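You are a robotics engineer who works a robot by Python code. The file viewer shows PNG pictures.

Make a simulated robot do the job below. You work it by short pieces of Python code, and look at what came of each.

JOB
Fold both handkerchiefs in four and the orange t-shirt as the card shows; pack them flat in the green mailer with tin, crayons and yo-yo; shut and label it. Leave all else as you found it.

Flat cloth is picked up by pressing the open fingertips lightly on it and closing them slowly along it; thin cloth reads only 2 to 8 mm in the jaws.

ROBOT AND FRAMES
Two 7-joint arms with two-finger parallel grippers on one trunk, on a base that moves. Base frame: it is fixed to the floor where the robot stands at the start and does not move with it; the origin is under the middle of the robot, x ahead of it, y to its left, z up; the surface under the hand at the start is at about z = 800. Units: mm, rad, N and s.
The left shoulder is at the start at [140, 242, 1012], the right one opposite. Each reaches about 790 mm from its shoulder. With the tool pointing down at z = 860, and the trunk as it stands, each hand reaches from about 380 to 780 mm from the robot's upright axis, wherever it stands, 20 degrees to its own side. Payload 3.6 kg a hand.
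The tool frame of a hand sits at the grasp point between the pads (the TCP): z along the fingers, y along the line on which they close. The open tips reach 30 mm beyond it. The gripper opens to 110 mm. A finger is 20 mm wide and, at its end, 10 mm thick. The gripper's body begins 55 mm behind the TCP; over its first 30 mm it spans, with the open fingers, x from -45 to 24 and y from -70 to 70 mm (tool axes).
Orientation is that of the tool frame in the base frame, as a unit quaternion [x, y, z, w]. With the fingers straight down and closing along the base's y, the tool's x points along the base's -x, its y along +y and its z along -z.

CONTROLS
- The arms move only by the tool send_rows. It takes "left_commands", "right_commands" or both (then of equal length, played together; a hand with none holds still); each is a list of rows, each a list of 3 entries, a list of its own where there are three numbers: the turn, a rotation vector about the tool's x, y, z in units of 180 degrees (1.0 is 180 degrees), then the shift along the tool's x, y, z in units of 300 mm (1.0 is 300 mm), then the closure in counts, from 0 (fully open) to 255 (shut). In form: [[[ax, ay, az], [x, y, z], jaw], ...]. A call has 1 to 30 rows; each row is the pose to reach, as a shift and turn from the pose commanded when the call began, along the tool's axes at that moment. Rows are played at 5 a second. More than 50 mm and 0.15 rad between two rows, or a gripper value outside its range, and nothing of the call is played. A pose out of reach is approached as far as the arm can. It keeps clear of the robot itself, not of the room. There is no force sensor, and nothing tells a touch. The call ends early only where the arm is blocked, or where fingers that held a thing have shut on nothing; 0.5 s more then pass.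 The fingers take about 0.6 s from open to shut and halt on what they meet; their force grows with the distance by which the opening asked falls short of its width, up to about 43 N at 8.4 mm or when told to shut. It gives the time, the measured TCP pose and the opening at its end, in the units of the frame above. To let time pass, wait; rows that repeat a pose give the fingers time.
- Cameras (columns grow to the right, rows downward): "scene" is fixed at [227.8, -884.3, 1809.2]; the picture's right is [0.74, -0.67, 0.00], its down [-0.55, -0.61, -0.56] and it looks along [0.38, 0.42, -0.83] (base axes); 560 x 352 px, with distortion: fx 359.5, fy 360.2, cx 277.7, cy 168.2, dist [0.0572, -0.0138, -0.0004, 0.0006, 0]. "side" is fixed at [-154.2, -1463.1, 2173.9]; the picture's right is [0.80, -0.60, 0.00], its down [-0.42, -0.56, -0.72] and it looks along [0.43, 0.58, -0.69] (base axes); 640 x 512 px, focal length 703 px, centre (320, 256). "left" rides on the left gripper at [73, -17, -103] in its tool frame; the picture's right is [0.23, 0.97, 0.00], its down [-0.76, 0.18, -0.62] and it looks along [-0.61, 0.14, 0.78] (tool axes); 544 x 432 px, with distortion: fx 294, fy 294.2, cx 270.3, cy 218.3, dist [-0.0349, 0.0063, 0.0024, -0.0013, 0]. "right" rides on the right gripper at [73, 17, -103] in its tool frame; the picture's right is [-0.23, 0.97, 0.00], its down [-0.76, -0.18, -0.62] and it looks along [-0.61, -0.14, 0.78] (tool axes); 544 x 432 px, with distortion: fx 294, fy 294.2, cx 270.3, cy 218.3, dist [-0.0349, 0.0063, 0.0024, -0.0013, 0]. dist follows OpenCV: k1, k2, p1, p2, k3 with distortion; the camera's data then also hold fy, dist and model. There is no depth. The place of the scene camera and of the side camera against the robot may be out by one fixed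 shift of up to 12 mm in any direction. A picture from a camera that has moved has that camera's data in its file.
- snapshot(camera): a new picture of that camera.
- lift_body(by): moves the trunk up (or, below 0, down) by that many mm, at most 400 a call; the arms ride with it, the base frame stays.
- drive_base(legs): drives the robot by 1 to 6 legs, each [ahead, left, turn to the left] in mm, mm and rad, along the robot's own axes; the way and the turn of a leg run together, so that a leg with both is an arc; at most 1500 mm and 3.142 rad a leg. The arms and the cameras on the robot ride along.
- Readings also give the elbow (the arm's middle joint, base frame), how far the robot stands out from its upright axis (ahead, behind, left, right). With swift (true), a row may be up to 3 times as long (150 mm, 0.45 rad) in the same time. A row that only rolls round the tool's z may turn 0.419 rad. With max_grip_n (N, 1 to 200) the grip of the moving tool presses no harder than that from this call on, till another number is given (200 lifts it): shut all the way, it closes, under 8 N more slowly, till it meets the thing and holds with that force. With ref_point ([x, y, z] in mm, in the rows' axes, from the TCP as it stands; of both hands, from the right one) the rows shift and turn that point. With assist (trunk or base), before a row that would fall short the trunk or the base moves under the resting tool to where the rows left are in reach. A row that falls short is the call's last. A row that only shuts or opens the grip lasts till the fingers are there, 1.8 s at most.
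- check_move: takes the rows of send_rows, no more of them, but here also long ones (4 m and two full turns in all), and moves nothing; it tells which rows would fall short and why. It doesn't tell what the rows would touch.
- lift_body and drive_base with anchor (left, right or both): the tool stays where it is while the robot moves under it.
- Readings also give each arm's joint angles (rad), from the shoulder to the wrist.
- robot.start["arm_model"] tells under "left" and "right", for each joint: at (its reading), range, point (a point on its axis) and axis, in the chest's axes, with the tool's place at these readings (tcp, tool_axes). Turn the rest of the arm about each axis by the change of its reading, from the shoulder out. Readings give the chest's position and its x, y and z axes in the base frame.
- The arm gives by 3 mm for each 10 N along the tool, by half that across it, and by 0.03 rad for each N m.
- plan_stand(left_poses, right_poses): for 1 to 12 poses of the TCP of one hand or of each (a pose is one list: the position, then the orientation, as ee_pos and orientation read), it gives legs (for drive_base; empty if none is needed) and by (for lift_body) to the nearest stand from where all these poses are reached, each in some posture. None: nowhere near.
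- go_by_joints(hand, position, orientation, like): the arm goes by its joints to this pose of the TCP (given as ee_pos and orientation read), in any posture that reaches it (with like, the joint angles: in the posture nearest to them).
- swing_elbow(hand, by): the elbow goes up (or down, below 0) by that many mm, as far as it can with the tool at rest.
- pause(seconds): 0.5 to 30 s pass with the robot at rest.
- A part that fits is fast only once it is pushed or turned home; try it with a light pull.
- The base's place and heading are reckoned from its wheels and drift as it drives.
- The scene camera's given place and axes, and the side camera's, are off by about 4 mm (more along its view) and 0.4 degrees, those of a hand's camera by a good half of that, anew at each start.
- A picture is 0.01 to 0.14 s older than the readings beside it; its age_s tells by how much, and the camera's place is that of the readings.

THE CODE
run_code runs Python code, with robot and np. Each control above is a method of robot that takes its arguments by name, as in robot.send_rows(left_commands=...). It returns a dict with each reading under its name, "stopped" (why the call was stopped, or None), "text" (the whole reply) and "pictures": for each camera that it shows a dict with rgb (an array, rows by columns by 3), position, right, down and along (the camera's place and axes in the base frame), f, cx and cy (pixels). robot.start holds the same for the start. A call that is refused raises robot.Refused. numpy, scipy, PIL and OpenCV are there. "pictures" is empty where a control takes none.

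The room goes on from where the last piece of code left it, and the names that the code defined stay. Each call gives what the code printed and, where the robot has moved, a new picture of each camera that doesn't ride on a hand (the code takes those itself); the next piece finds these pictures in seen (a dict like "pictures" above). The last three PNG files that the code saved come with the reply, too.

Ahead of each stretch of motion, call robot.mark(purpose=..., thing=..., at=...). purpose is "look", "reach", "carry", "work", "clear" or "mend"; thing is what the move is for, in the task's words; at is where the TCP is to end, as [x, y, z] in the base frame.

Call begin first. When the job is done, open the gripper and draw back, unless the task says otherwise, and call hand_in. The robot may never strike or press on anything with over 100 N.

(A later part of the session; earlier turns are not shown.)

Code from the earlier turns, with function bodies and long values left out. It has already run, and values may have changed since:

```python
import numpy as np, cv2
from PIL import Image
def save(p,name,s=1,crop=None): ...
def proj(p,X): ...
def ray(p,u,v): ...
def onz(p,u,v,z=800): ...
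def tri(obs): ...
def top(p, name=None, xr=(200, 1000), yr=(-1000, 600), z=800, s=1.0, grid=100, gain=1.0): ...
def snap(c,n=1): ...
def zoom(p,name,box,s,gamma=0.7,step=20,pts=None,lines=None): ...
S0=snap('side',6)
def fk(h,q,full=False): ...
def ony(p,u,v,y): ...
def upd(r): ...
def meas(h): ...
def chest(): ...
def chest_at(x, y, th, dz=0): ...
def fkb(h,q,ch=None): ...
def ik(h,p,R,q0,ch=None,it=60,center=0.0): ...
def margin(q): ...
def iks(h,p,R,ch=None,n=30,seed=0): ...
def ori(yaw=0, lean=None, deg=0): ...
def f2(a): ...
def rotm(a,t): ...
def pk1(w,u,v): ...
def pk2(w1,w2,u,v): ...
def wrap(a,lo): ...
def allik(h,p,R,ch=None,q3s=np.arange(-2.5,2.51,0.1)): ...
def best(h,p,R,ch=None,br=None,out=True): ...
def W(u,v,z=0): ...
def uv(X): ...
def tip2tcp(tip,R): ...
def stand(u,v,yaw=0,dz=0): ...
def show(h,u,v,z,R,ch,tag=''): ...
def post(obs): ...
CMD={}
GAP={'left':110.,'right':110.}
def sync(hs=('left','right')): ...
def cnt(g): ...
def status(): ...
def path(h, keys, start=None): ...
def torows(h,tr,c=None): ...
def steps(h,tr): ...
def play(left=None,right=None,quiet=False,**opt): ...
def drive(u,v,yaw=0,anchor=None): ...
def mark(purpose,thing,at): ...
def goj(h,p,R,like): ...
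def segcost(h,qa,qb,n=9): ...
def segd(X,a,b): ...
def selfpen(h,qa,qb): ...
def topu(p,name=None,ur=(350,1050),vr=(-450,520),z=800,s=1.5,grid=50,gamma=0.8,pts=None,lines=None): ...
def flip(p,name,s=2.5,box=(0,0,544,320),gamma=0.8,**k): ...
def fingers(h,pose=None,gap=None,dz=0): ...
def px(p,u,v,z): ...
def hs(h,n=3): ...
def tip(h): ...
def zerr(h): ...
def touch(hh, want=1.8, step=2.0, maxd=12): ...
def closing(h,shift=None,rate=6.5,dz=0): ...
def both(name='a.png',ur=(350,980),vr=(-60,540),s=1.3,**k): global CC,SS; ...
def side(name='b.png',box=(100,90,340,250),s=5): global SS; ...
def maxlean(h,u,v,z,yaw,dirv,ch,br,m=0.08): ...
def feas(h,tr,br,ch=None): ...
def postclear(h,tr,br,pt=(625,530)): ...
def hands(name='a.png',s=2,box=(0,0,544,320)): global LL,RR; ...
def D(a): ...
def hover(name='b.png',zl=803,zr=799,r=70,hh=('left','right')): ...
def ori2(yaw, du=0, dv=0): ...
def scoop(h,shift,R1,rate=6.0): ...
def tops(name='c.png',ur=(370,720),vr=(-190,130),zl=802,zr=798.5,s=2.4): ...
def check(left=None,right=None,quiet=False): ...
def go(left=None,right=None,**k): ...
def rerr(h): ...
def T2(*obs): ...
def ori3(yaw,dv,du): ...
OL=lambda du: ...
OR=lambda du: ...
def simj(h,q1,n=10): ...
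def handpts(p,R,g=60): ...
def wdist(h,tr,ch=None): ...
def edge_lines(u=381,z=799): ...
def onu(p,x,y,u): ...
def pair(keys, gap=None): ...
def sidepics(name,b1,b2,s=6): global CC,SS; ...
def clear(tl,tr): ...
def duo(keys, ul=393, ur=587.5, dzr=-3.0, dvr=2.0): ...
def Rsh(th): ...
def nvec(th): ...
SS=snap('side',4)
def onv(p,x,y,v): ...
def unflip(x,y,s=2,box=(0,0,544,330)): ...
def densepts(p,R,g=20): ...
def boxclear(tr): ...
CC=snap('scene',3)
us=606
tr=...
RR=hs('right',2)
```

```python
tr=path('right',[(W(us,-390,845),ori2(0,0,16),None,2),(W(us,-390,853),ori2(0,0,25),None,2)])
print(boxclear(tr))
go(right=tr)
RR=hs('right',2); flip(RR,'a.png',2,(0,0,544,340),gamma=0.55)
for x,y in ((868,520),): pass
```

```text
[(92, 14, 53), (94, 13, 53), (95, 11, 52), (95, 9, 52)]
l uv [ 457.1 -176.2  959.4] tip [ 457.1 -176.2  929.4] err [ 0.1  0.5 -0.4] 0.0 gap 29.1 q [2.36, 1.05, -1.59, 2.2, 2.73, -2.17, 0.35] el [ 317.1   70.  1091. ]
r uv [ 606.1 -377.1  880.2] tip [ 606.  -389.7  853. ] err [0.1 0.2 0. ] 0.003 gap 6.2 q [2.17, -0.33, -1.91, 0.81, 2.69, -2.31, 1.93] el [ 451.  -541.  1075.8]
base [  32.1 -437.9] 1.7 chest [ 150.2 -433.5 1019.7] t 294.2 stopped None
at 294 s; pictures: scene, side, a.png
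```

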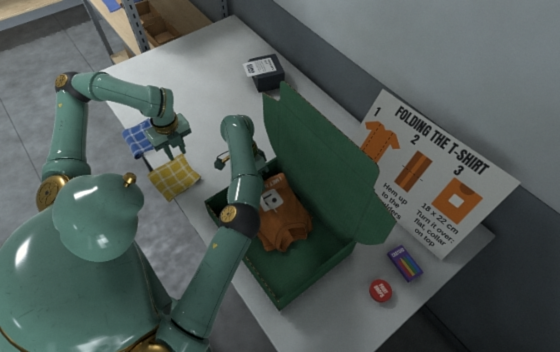

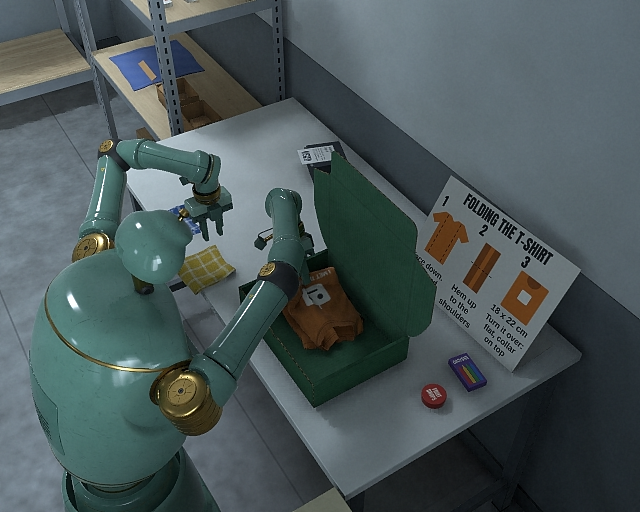

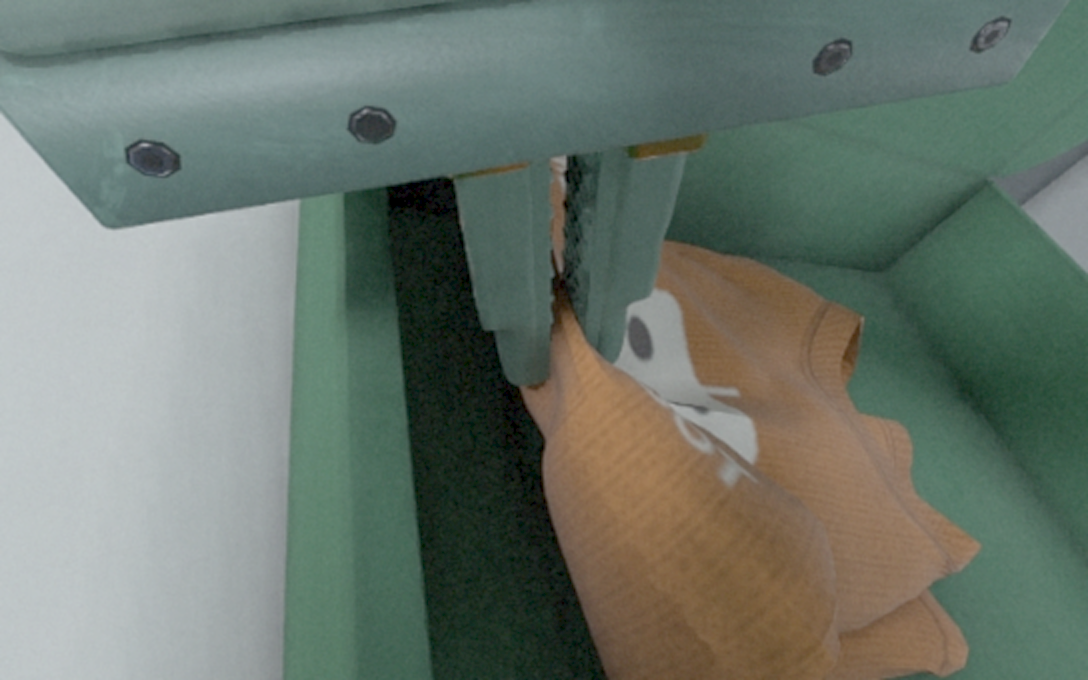

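```python
GAP['right']=13
mark('clear','orange t-shirt',tip2tcp(W(520,-480,960),ori2(0,-10,0)))
tr=path('right',[(W(us,-390,854),None,18,1),(W(us,-389,857),None,36,3),(W(us,-383,885),ori2(0,0,20),40,2),(W(590,-400,935),ori2(0,-3,12),40,3),(W(520,-480,965),ori2(0,-10,0),40,4)])
print(boxclear(tr))
go(right=tr)
RR=hs('right',2); flip(RR,'a.png',2,(0,0,544,340),gamma=0.55)
topu(RR,'b.png',ur=(430,720),vr=(-690,-320),z=812,s=2.8,grid=20,gamma=0.6)
sidepics('c.png',(220,155,340,275),(265,245,385,365),s=5.8)
```

```text
[(95, 4, 52), (96, 1, 53), (96, 0, 52), (97, 0, 52), (107, 5, 52), (123, 10, 52), (135, 17, 56), (148, 37, 64), (145, 54, 73), (139, 70, 86), (130, 89, 105), (118, 110, 128), (106, 134, 154)]
l uv [ 457.  -175.9  959.6] tip [ 456.9 -175.9  929.6] err [-0.1  0.8 -0.2] 0.001 gap 29.1 q [2.36, 1.05, -1.59, 2.2, 2.73, -2.16, 0.35] el [ 317.1   70.  1091. ]
r uv [ 514.4 -480.2  994.3] tip [ 519.7 -480.2  964.8] err [-0.4 -0.2 -0.2] 0.005 gap 40.3 q [2.43, 0.41, -1.59, 1.89, 2.52, -1.93, 2.13] el [ 436.5 -766.  1160.1]
base [  32.1 -437.8] 1.7 chest [ 150.  -433.2 1019.9] t 297.8 stopped None
at 298 s; pictures: scene, side, a.png, b.png, c.png
```

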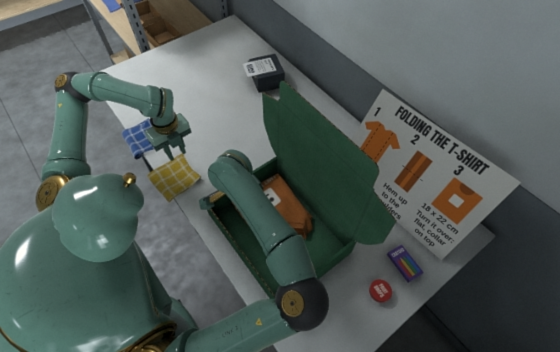

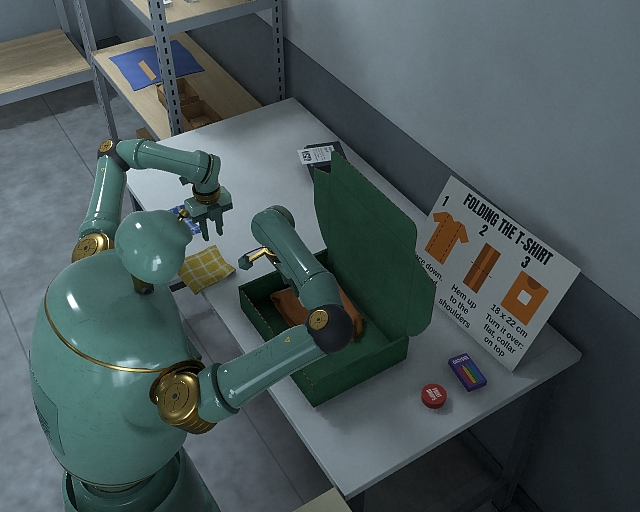

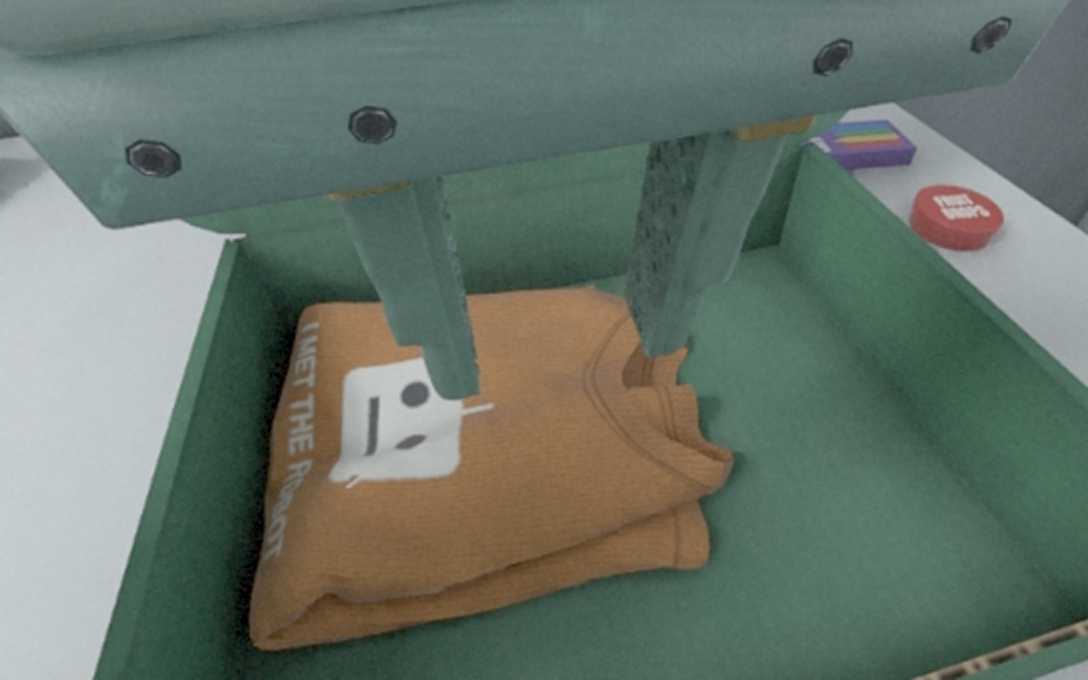

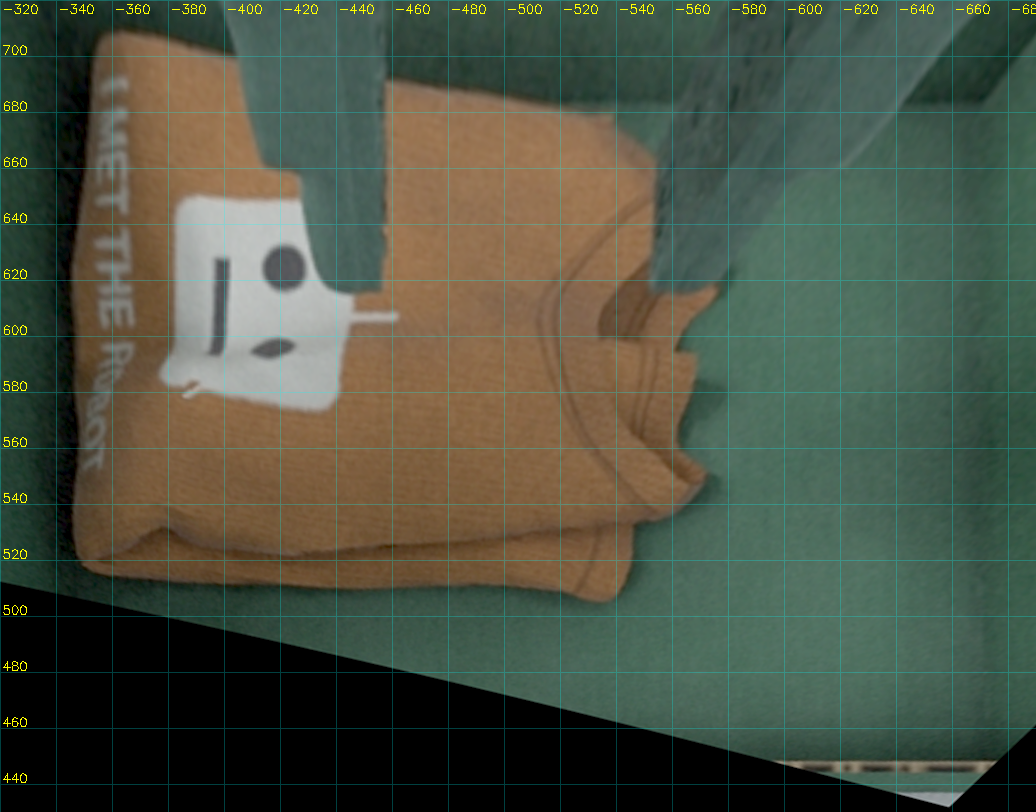

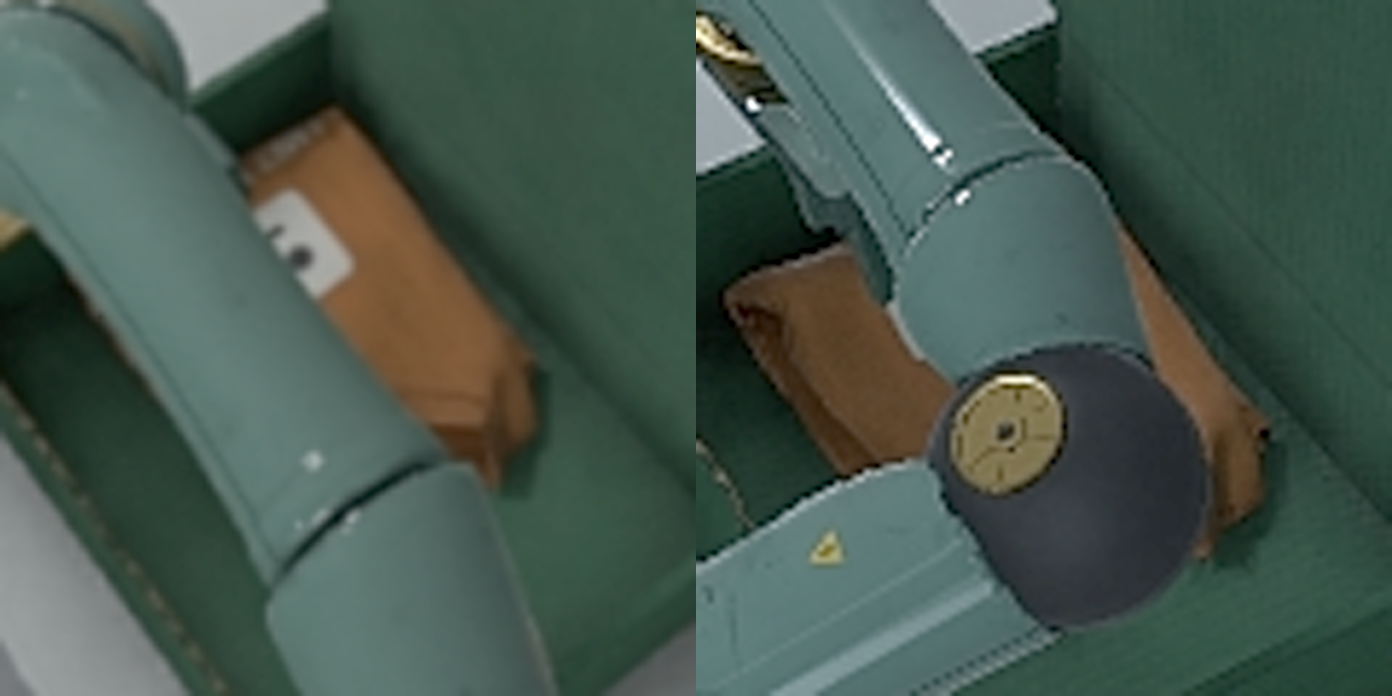

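```python
mark('reach','handkerchiefs',tip2tcp(W(330,66,795),ori3(-90,0,-89)))
tl=path('left',[(W(525,-325,930),ori3(-90,0,-8),24,7)])
tr=path('right',[(W(525,-540,930),ori3(90,0,-8),24,12)])
print(min(clear(tl+[tl[-1]]*5,tr)))
go(left=tl,right=tr,quiet=True)
drive(-182,-42)
SS=snap('side',4);CC=snap('scene',4)
def shift(a,b,box):
    x0,y0,x1,y1=box; g=lambda p: cv2.cvtColor(p['rgb'][y0:y1,x0:x1],cv2.COLOR_RGB2GRAY).astype(np.float32)
    w=np.eye(2,3,dtype=np.float32); cc,w=cv2.findTransformECC(g(a),g(b),w,cv2.MOTION_TRANSLATION); return np.round(w[:,2],2),round(cc,3)
for n,b in (('front-left',(230,275,255,300)),('front-right',(300,385,335,412)),('lid top',(320,148,350,170)),('right flap',(405,300,440,345))): print(n,shift(S0,SS,b))
zoom(SS,'a.png',(230,240,420,410),6,gamma=0.6,step=0)
both('b.png',ur=(290,520),vr=(-240,180),s=1.65,grid=20)
```

```text
70
Traceback (most recent call last):
  File "code139", line 5, in <module>
    go(left=tl,right=tr,quiet=True)
    ~~^^^^^^^^^^^^^^^^^^^^^^^^^^^^^
  File "code66", line 13, in go
    if not check(left,right): raise SystemExit('not played')
           ~~~~~^^^^^^^^^^^^
  File "code66", line 9, in check
    t=robot.check_move(**kw)['text']; ok=t.startswith('every row')
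      ~~~~~~~~~~~~~~~~^^^^^^
Refused: give rows for one hand, or as many for the one as for the other
at 298 s; pictures: none, as the robot has not moved
```

```python
tl=path('left',[(W(525,-325,930),ori3(-90,0,-8),24,12)])
tr=path('right',[(W(525,-540,930),ori3(90,0,-8),24,12)])
print(min(clear(tl,tr)))
go(left=tl,right=tr,quiet=True)
drive(-182,-42)
SS=snap('side',4);CC=snap('scene',4)
def shift(a,b,box):
    x0,y0,x1,y1=box; g=lambda p: cv2.cvtColor(p['rgb'][y0:y1,x0:x1],cv2.COLOR_RGB2GRAY).astype(np.float32)
    w=np.eye(2,3,dtype=np.float32); cc,w=cv2.findTransformECC(g(a),g(b),w,cv2.MOTION_TRANSLATION); return np.round(w[:,2],2),round(cc,3)
for n,b in (('front-left',(230,275,255,300)),('front-right',(300,385,335,412)),('lid top',(320,148,350,170)),('right flap',(405,300,440,345))): print(n,shift(S0,SS,b))
zoom(SS,'a.png',(230,240,420,410),6,gamma=0.6,step=0)
both('b.png',ur=(290,520),vr=(-240,180),s=1.65,grid=20)
```

```text
123
l uv [318.7  50.4 959.5] tip [322.7  50.3 929.8] err [0. 0. 0.] 0.0 gap 26.4 q [2.28, 0.55, -1.55, 1.96, 2.46, -1.98, 0.48] el [ 227.9  332.2 1117.2]
r uv [ 311.2 -164.3  959. ] tip [ 315.4 -164.6  929.3] err [0. 0. 0.] 0.0 gap 25.7 q [2.05, 0.57, -1.28, 2.01, 2.56, -2.34, 0.78] el [ 232.6 -433.4 1061.1]
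base [-175.4  -45.7] -0.2 chest [ -55.9  -45.3 1020.2] t 303.8 stopped None
Traceback (most recent call last):
  File "code140", line 10, in <module>
    for n,b in (('front-left',(230,275,255,300)),('front-right',(300,385,335,412)),('lid top',(320,148,350,170)),('right flap',(405,300,440,345))): print(n,shift(S0,SS,b))
                                                                                                                                                            ~~~~~^^^^^^^^^
  File "code140", line 9, in shift
    w=np.eye(2,3,dtype=np.float32); cc,w=cv2.findTransformECC(g(a),g(b),w,cv2.MOTION_TRANSLATION); return np.round(w[:,2],2),round(cc,3)
                                         ~~~~~~~~~~~~~~~~~~~~^^^^^^^^^^^^^^^^^^^^^^^^^^^^^^^^^^^^
cv2.error: OpenCV(4.12.0) /io/opencv/modules/video/src/ecc.cpp:589: error: (-7:Iterations do not converge) The algorithm stopped before its convergence. The correlation is going to be minimized. Images may be uncorrelated or non-overlapped in function 'findTransformECC'
at 304 s; pictures: scene, side
```

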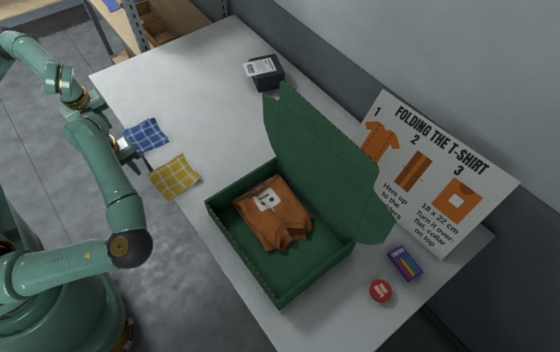

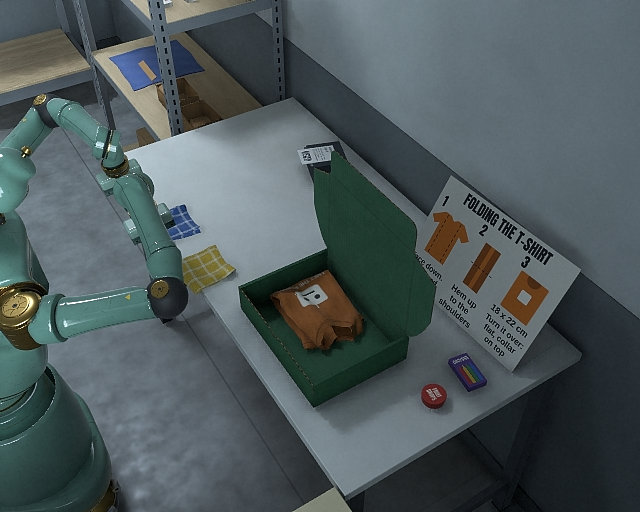

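```python
for n,b in (('front-left',(230,275,255,300)),('front-right',(300,385,335,412)),('lid top',(320,148,350,170)),('right flap',(405,300,440,345))):
    try: print(n,shift(S0,SS,b))
    except Exception: print(n,'no match')
Image.fromarray(np.hstack([zoom(SS,None,(255,255,385,370),5.5,gamma=0.6,step=0),zoom(CC,None,(215,160,335,275),5.5,gamma=0.6,step=0)])).save('a.png')
both('b.png',ur=(430,730),vr=(-680,-300),s=1.85,grid=20,z=815,gamma=0.6)
LL=hs('left');RR=hs('right')
a=topu(LL,None,ur=(320,520),vr=(-30,170),s=3.2,grid=20,z=803);b=topu(RR,None,ur=(320,520),vr=(-250,-50),s=3.2,grid=20,z=798)
Image.fromarray(np.hstack([a,b])).save('c.png')
```

```text
front-left no match
front-right (array([ 0. , -0.2], dtype=float32), 0.994)
lid top (array([-0.1, -0. ], dtype=float32), 0.999)
right flap (array([-0.3, -0.5], dtype=float32), 0.977)
at 304 s; pictures: a.png, b.png, c.png
```

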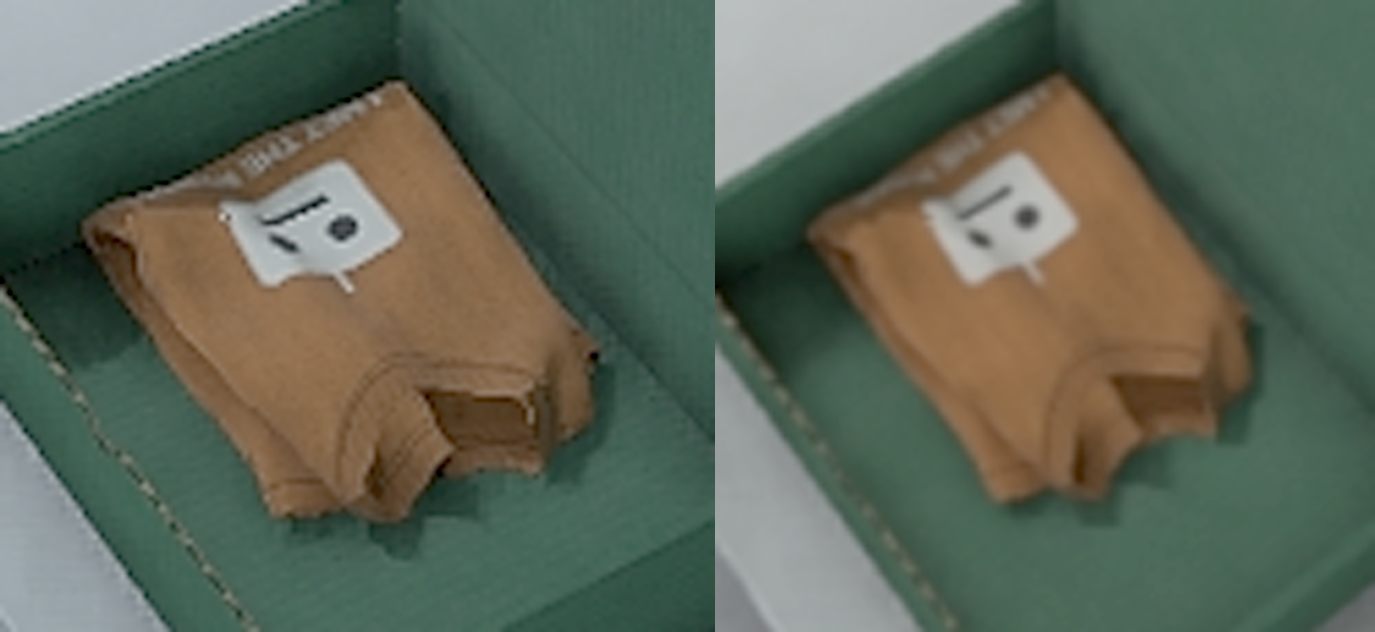

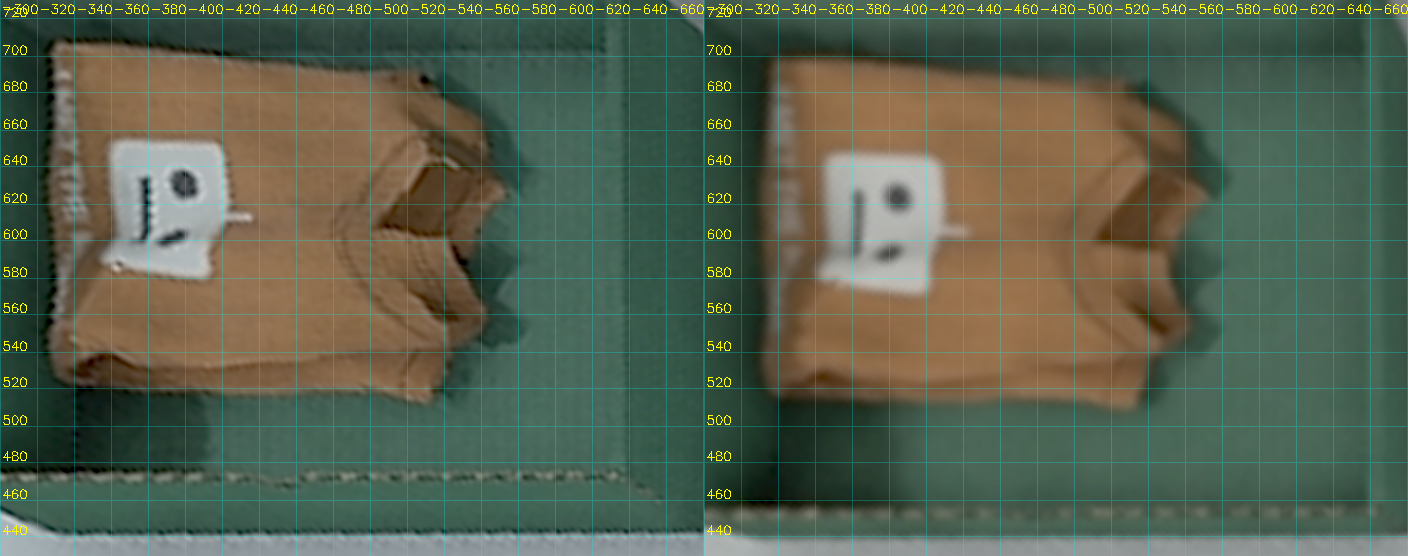

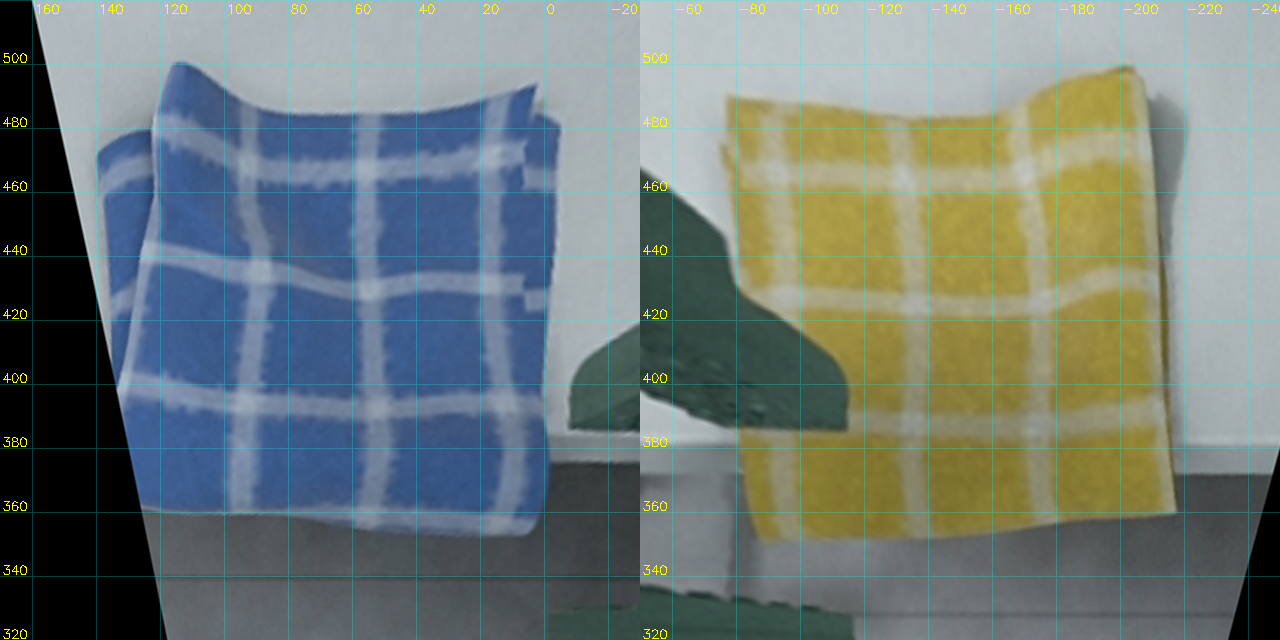

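```python
LF=lambda du: ori3(-90,0,du); RF=lambda du: ori3(90,0,du)
tl=path('left',[(W(320,62,815),LF(-25),24,5),(W(320,66,765),LF(-58),30,5),(W(332,68,792),LF(-89),66,5)])
tr=path('right',[(W(315,-152,810),RF(-25),24,5),(W(315,-148,760),RF(-58),30,5),(W(328,-148,787),RF(-89),66,5)])
print(wdist('left',tl),wdist('right',tr)); print([int(densepts(*a)[:,0].max()) for a in tl])
go(left=tl,right=tr)
LL=hs('left');RR=hs('right')
Image.fromarray(np.hstack([zoom(LL,None,(150,20,400,300),2.8,step=20), zoom(RR,None,(150,20,400,300),2.8,step=20)])).save('a.png')
CC=snap('scene',4);SS=snap('side',4)
Ls=fingers('left')+fingers('right')+[[W(381,-260,800),W(381,200,800)]]
Image.fromarray(np.hstack([zoom(CC,None,(95,115,205,215),6.3,step=0,lines=Ls),zoom(SS,None,(120,200,230,300),6.3,step=0,lines=Ls)])).save('b.png')
```

```text
[360, 340, 322, 307, 295, 276, 261, 253, 250, 251, 255, 262, 272, 282, 293] [351, 333, 318, 305, 294, 277, 264, 257, 256, 257, 262, 270, 280, 291, 301]
[374, 367, 361, 354, 347, 338, 337, 336, 334, 332, 332, 332, 333, 333, 332]
l uv [301.5  68.3 792.6] tip [331.5  68.4 791.9] err [-0.5  0.3  0.1] 0.006 gap 66.3 q [1.48, 0.5, -2.12, 2.33, 0.5, -2.74, 1.44] el [218.7 323.1 881.9]
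r uv [ 297.4 -147.5  788. ] tip [ 327.4 -147.4  787.5] err [-0.6  0.5  0.5] 0.004 gap 66.3 q [1.35, 0.51, -2.01, 2.29, 0.25, -2.54, 1.17] el [ 194.9 -416.5  853.1]
base [-175.3  -45.6] -0.2 chest [ -56.2  -44.8 1020.9] t 307.4 stopped None
at 307 s; pictures: scene, side, a.png, b.png
```

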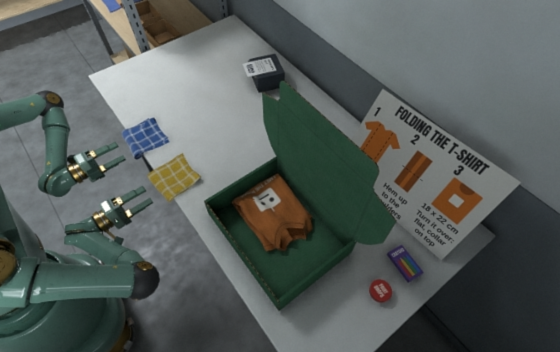

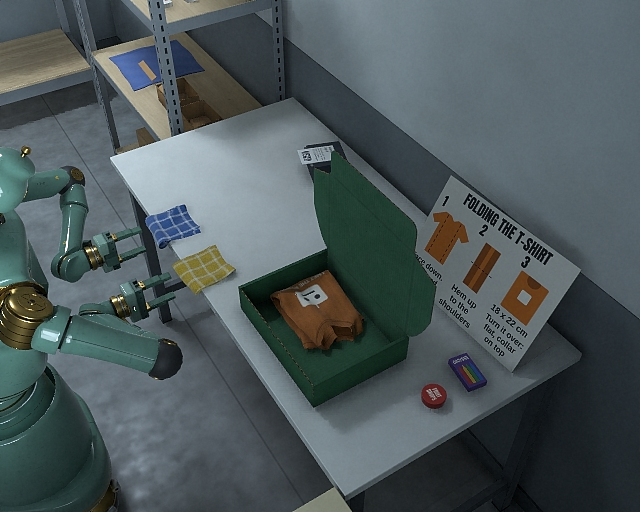

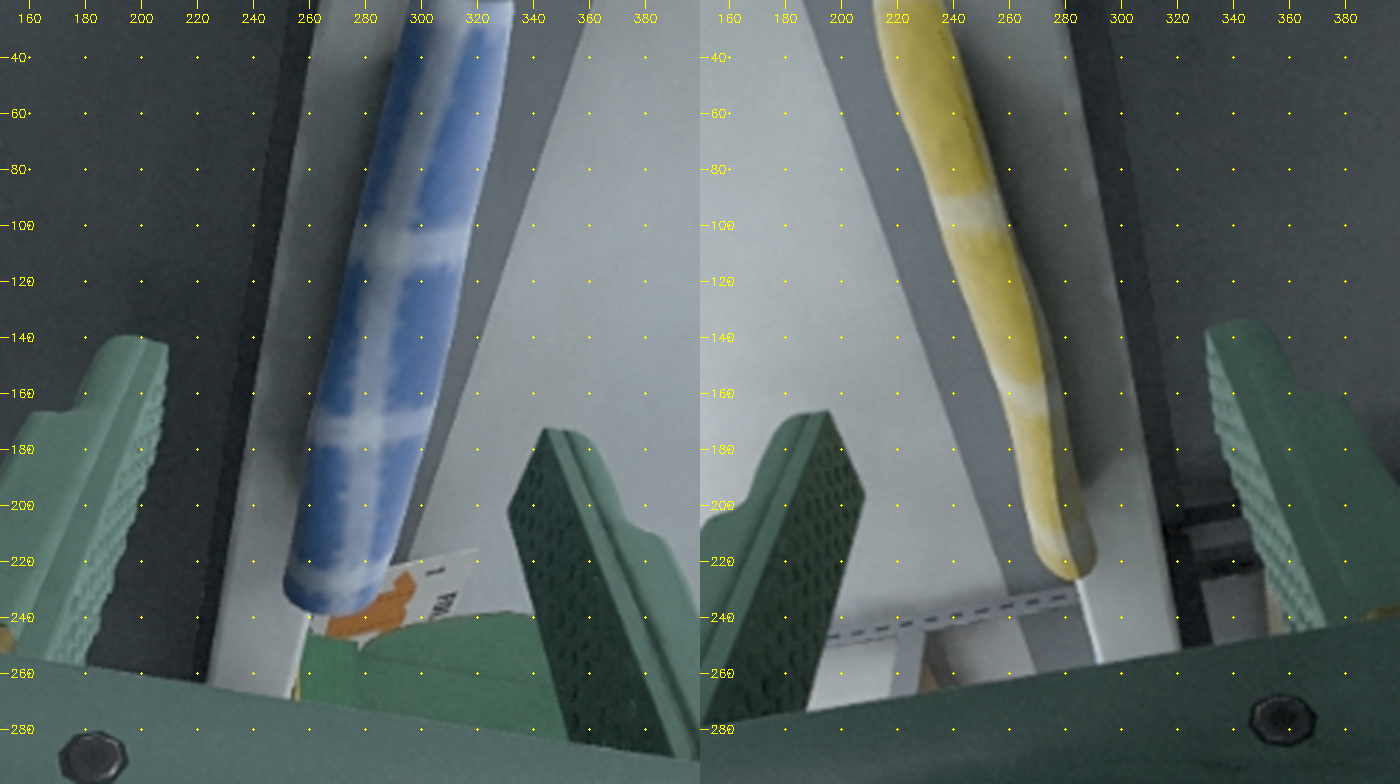

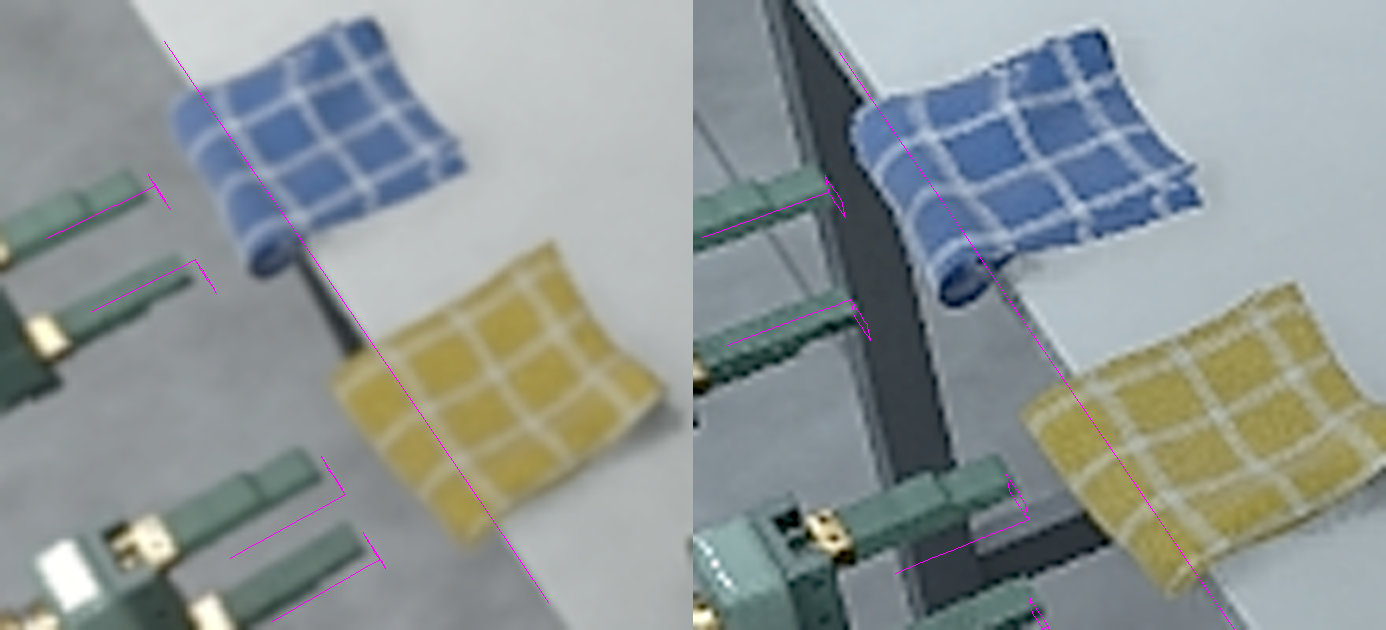

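```python
print([onu(LL,x,y,365) for x,y in ((277,110),(315,110),(253,225),(290,220))],[onu(RR,x,y,362) for x,y in ((232,95),(259,95),(268,215),(292,215))])
mark('reach','handkerchiefs',tip2tcp(W(379,68,800),LF(-89)))
tl=path('left',[(W(355,68,799),None,62,2),(W(379,68,800),None,52,3)])
tr=path('right',[(W(352,-148,794),None,60,2),(W(378,-148,795),None,48,3)])
go(left=tl,right=tr)
LL=hs('left');RR=hs('right')
Image.fromarray(np.hstack([zoom(LL,None,(150,20,400,300),2.8,step=20), zoom(RR,None,(150,20,400,300),2.8,step=20)])).save('a.png')
CC=snap('scene',4);SS=snap('side',4)
Ls=fingers('left')+fingers('right')+[[W(381,-260,800),W(381,200,800)]]
Image.fromarray(np.hstack([zoom(CC,None,(95,115,205,215),6.3,step=0,lines=Ls),zoom(SS,None,(120,200,230,300),6.3,step=0,lines=Ls)])).save('b.png')
```

```text
[array([365. ,  89.7, 787.7]), array([365. ,  94.8, 808.4]), array([365. ,   4.5, 790.7]), array([365. ,  15.6, 815.7])] [array([ 362. , -179.3,  798.4]), array([ 362. , -175.9,  784.1]), array([362. , -93.8, 798.7]), array([362. , -89.6, 781.9])]
l uv [349.4  68.6 799.7] tip [379.4  68.7 799.3] err [ 0.4  0.6 -0.8] 0.005 gap 52.1 q [1.6, 0.51, -2.11, 2.24, 0.4, -2.45, 1.31] el [230.4 326.4 912.9]
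r uv [ 348.3 -148.   796. ] tip [ 378.3 -148.   795.5] err [ 0.3 -0.   0.5] 0.004 gap 48.0 q [1.51, 0.5, -2.02, 2.21, 0.28, -2.36, 1.16] el [ 217.1 -416.7  890.9]
base [-175.3  -45.6] -0.2 chest [ -56.   -44.8 1020.8] t 308.8 stopped None
at 309 s; pictures: scene, side, a.png, b.png
```

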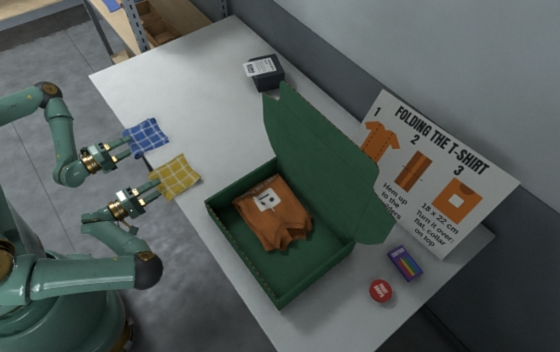

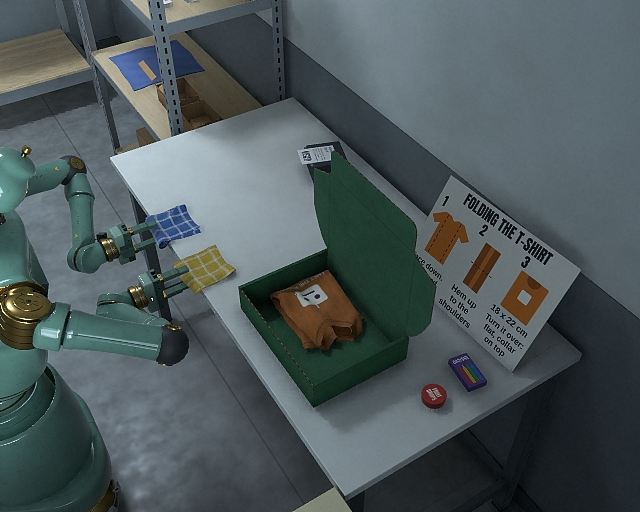

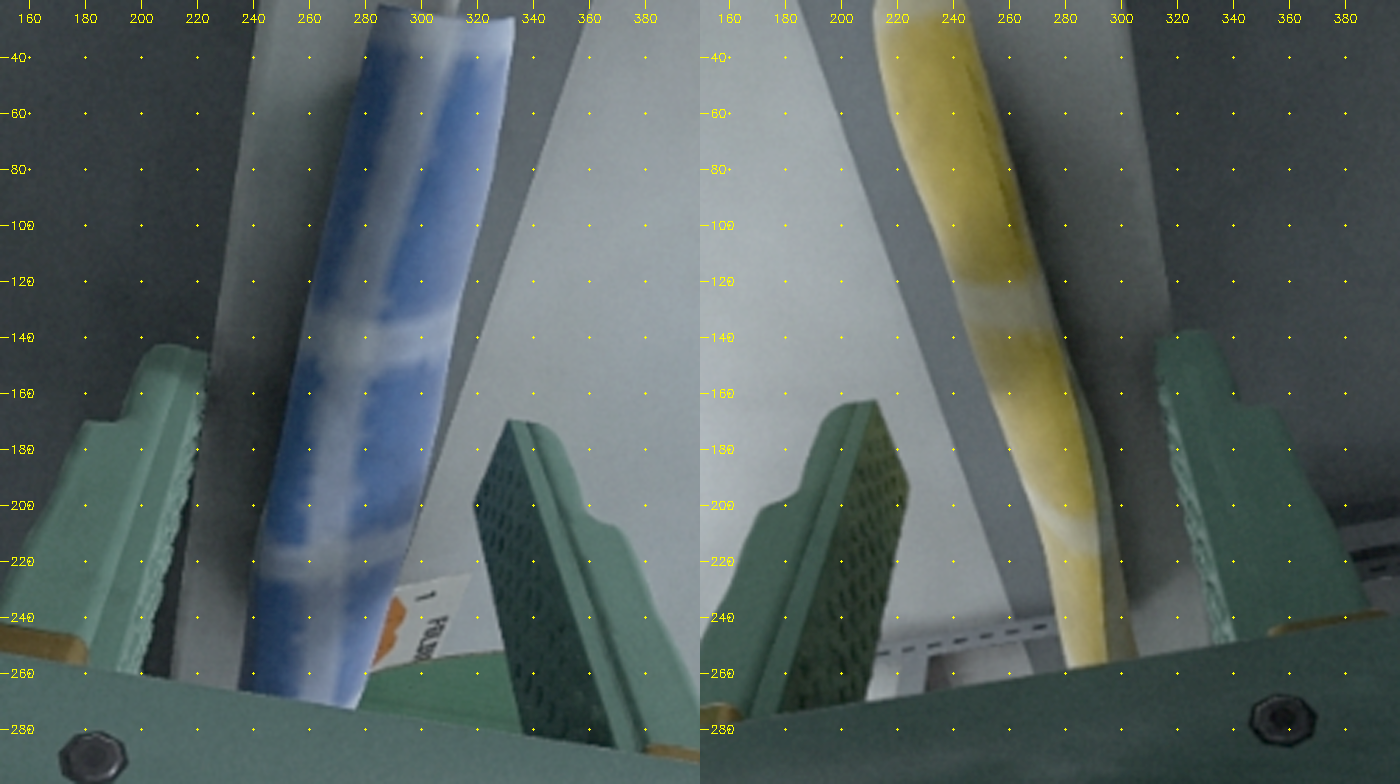

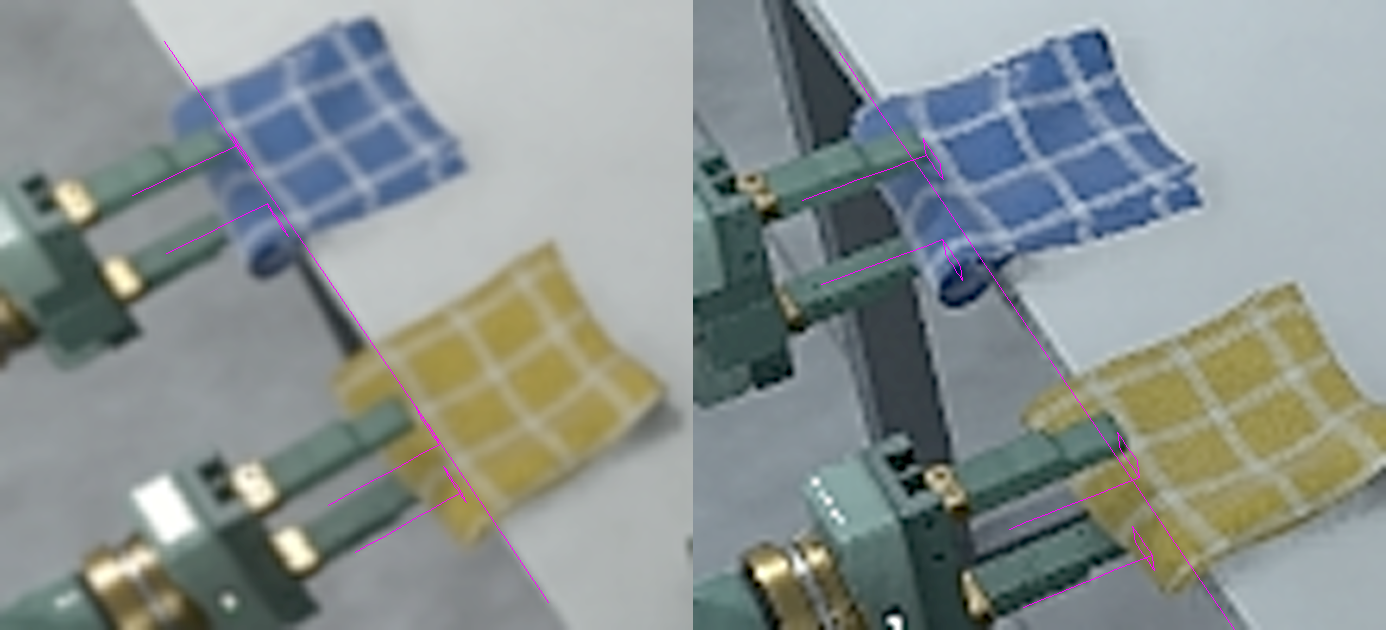

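```python
mark('reach','handkerchiefs',tip2tcp(W(381,68,802),LF(-89)))
tl=path('left',[(W(381,68,802),None,14,4),(None,None,0,1),(None,None,0,1)])
tr=path('right',[(W(380,-148,796),None,14,4),(None,None,0,1),(None,None,0,1)])
r=go(left=tl,right=tr)
if r['stopped']:
    GAP['left']=GAP['right']=0
    play(left=path('left',[(None,None,0,1)]),right=path('right',[(None,None,0,1)]))
LL=hs('left');RR=hs('right')
Image.fromarray(np.hstack([zoom(LL,None,(180,0,380,290),3,step=0), zoom(RR,None,(160,0,360,290),3,step=0)])).save('a.png')
```

```text
l uv [350.7  68.2 802.3] tip [380.7  68.3 801.9] err [-0.3  0.2 -0.2] 0.005 gap 7.1 q [1.6, 0.52, -2.11, 2.24, 0.41, -2.45, 1.3] el [231.5 326.4 915. ]
r uv [ 350.1 -147.6  797.1] tip [ 380.1 -147.6  796.5] err [0.1 0.4 0.6] 0.004 gap 2.8 q [1.51, 0.5, -2.02, 2.21, 0.29, -2.35, 1.15] el [ 218.  -416.5  891.9]
base [-175.3  -45.6] -0.2 chest [ -56.1  -44.8 1020.9] t 315.3 stopped None
at 315 s; pictures: scene, side, a.png
```

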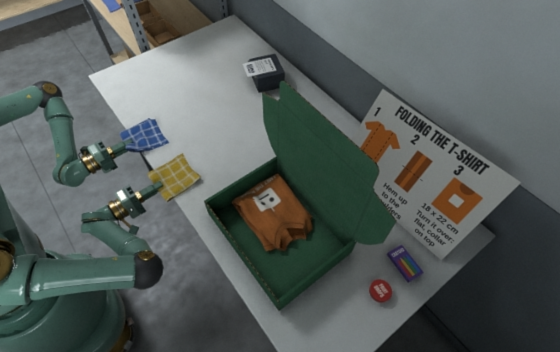

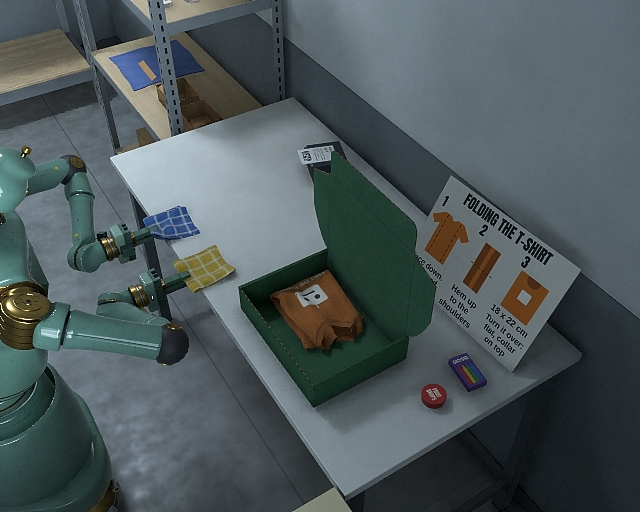

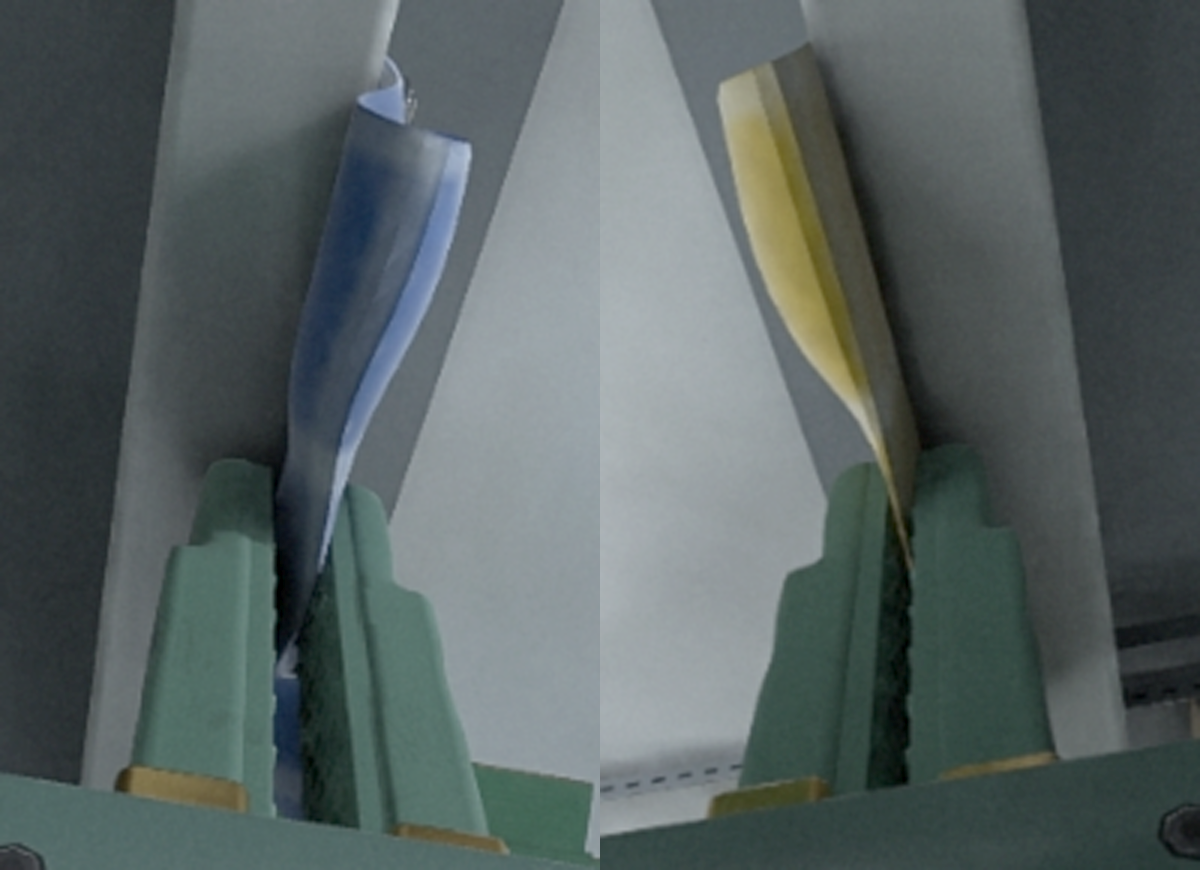

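```python
mark('carry','handkerchiefs',tip2tcp(W(440,68,950),LF(-8)))
tl=path('left',[(W(390,68,838),LF(-70),None,3),(W(425,68,895),LF(-36),None,5),(W(440,68,950),LF(-8),None,5)])
tr=path('right',[(W(389,-148,833),RF(-70),None,3),(W(425,-148,890),RF(-36),None,5),(W(440,-148,945),RF(-8),None,5)])
print(wdist('left',tl))
go(left=tl,right=tr)
hands('b.png',s=1.5,box=(0,0,544,320))
sidepics('a.png',(90,60,220,200),(130,150,260,290),s=5.4)
```

```text
[294, 280, 273, 276, 288, 308, 333, 360, 385, 410, 437, 463, 488]
l uv [435.4  68.8 979.9] tip [439.6  68.7 950.2] err [-0.5  0.8  0.2] 0.006 gap 2.8 q [2.25, 0.44, -1.58, 1.46, 2.42, -2.04, 0.15] el [ 242.6  301.3 1112. ]
r uv [ 436.1 -147.5  975.6] tip [ 440.4 -147.4  945.9] err [0.3 0.5 0.9] 0.004 gap 2.8 q [2.13, 0.38, -1.41, 1.42, 2.39, -2.2, 0.26] el [ 251.9 -377.6 1084.1]
base [-175.3  -45.6] -0.2 chest [ -56.   -44.8 1020.8] t 318.4 stopped None
at 319 s; pictures: scene, side, b.png, a.png
```

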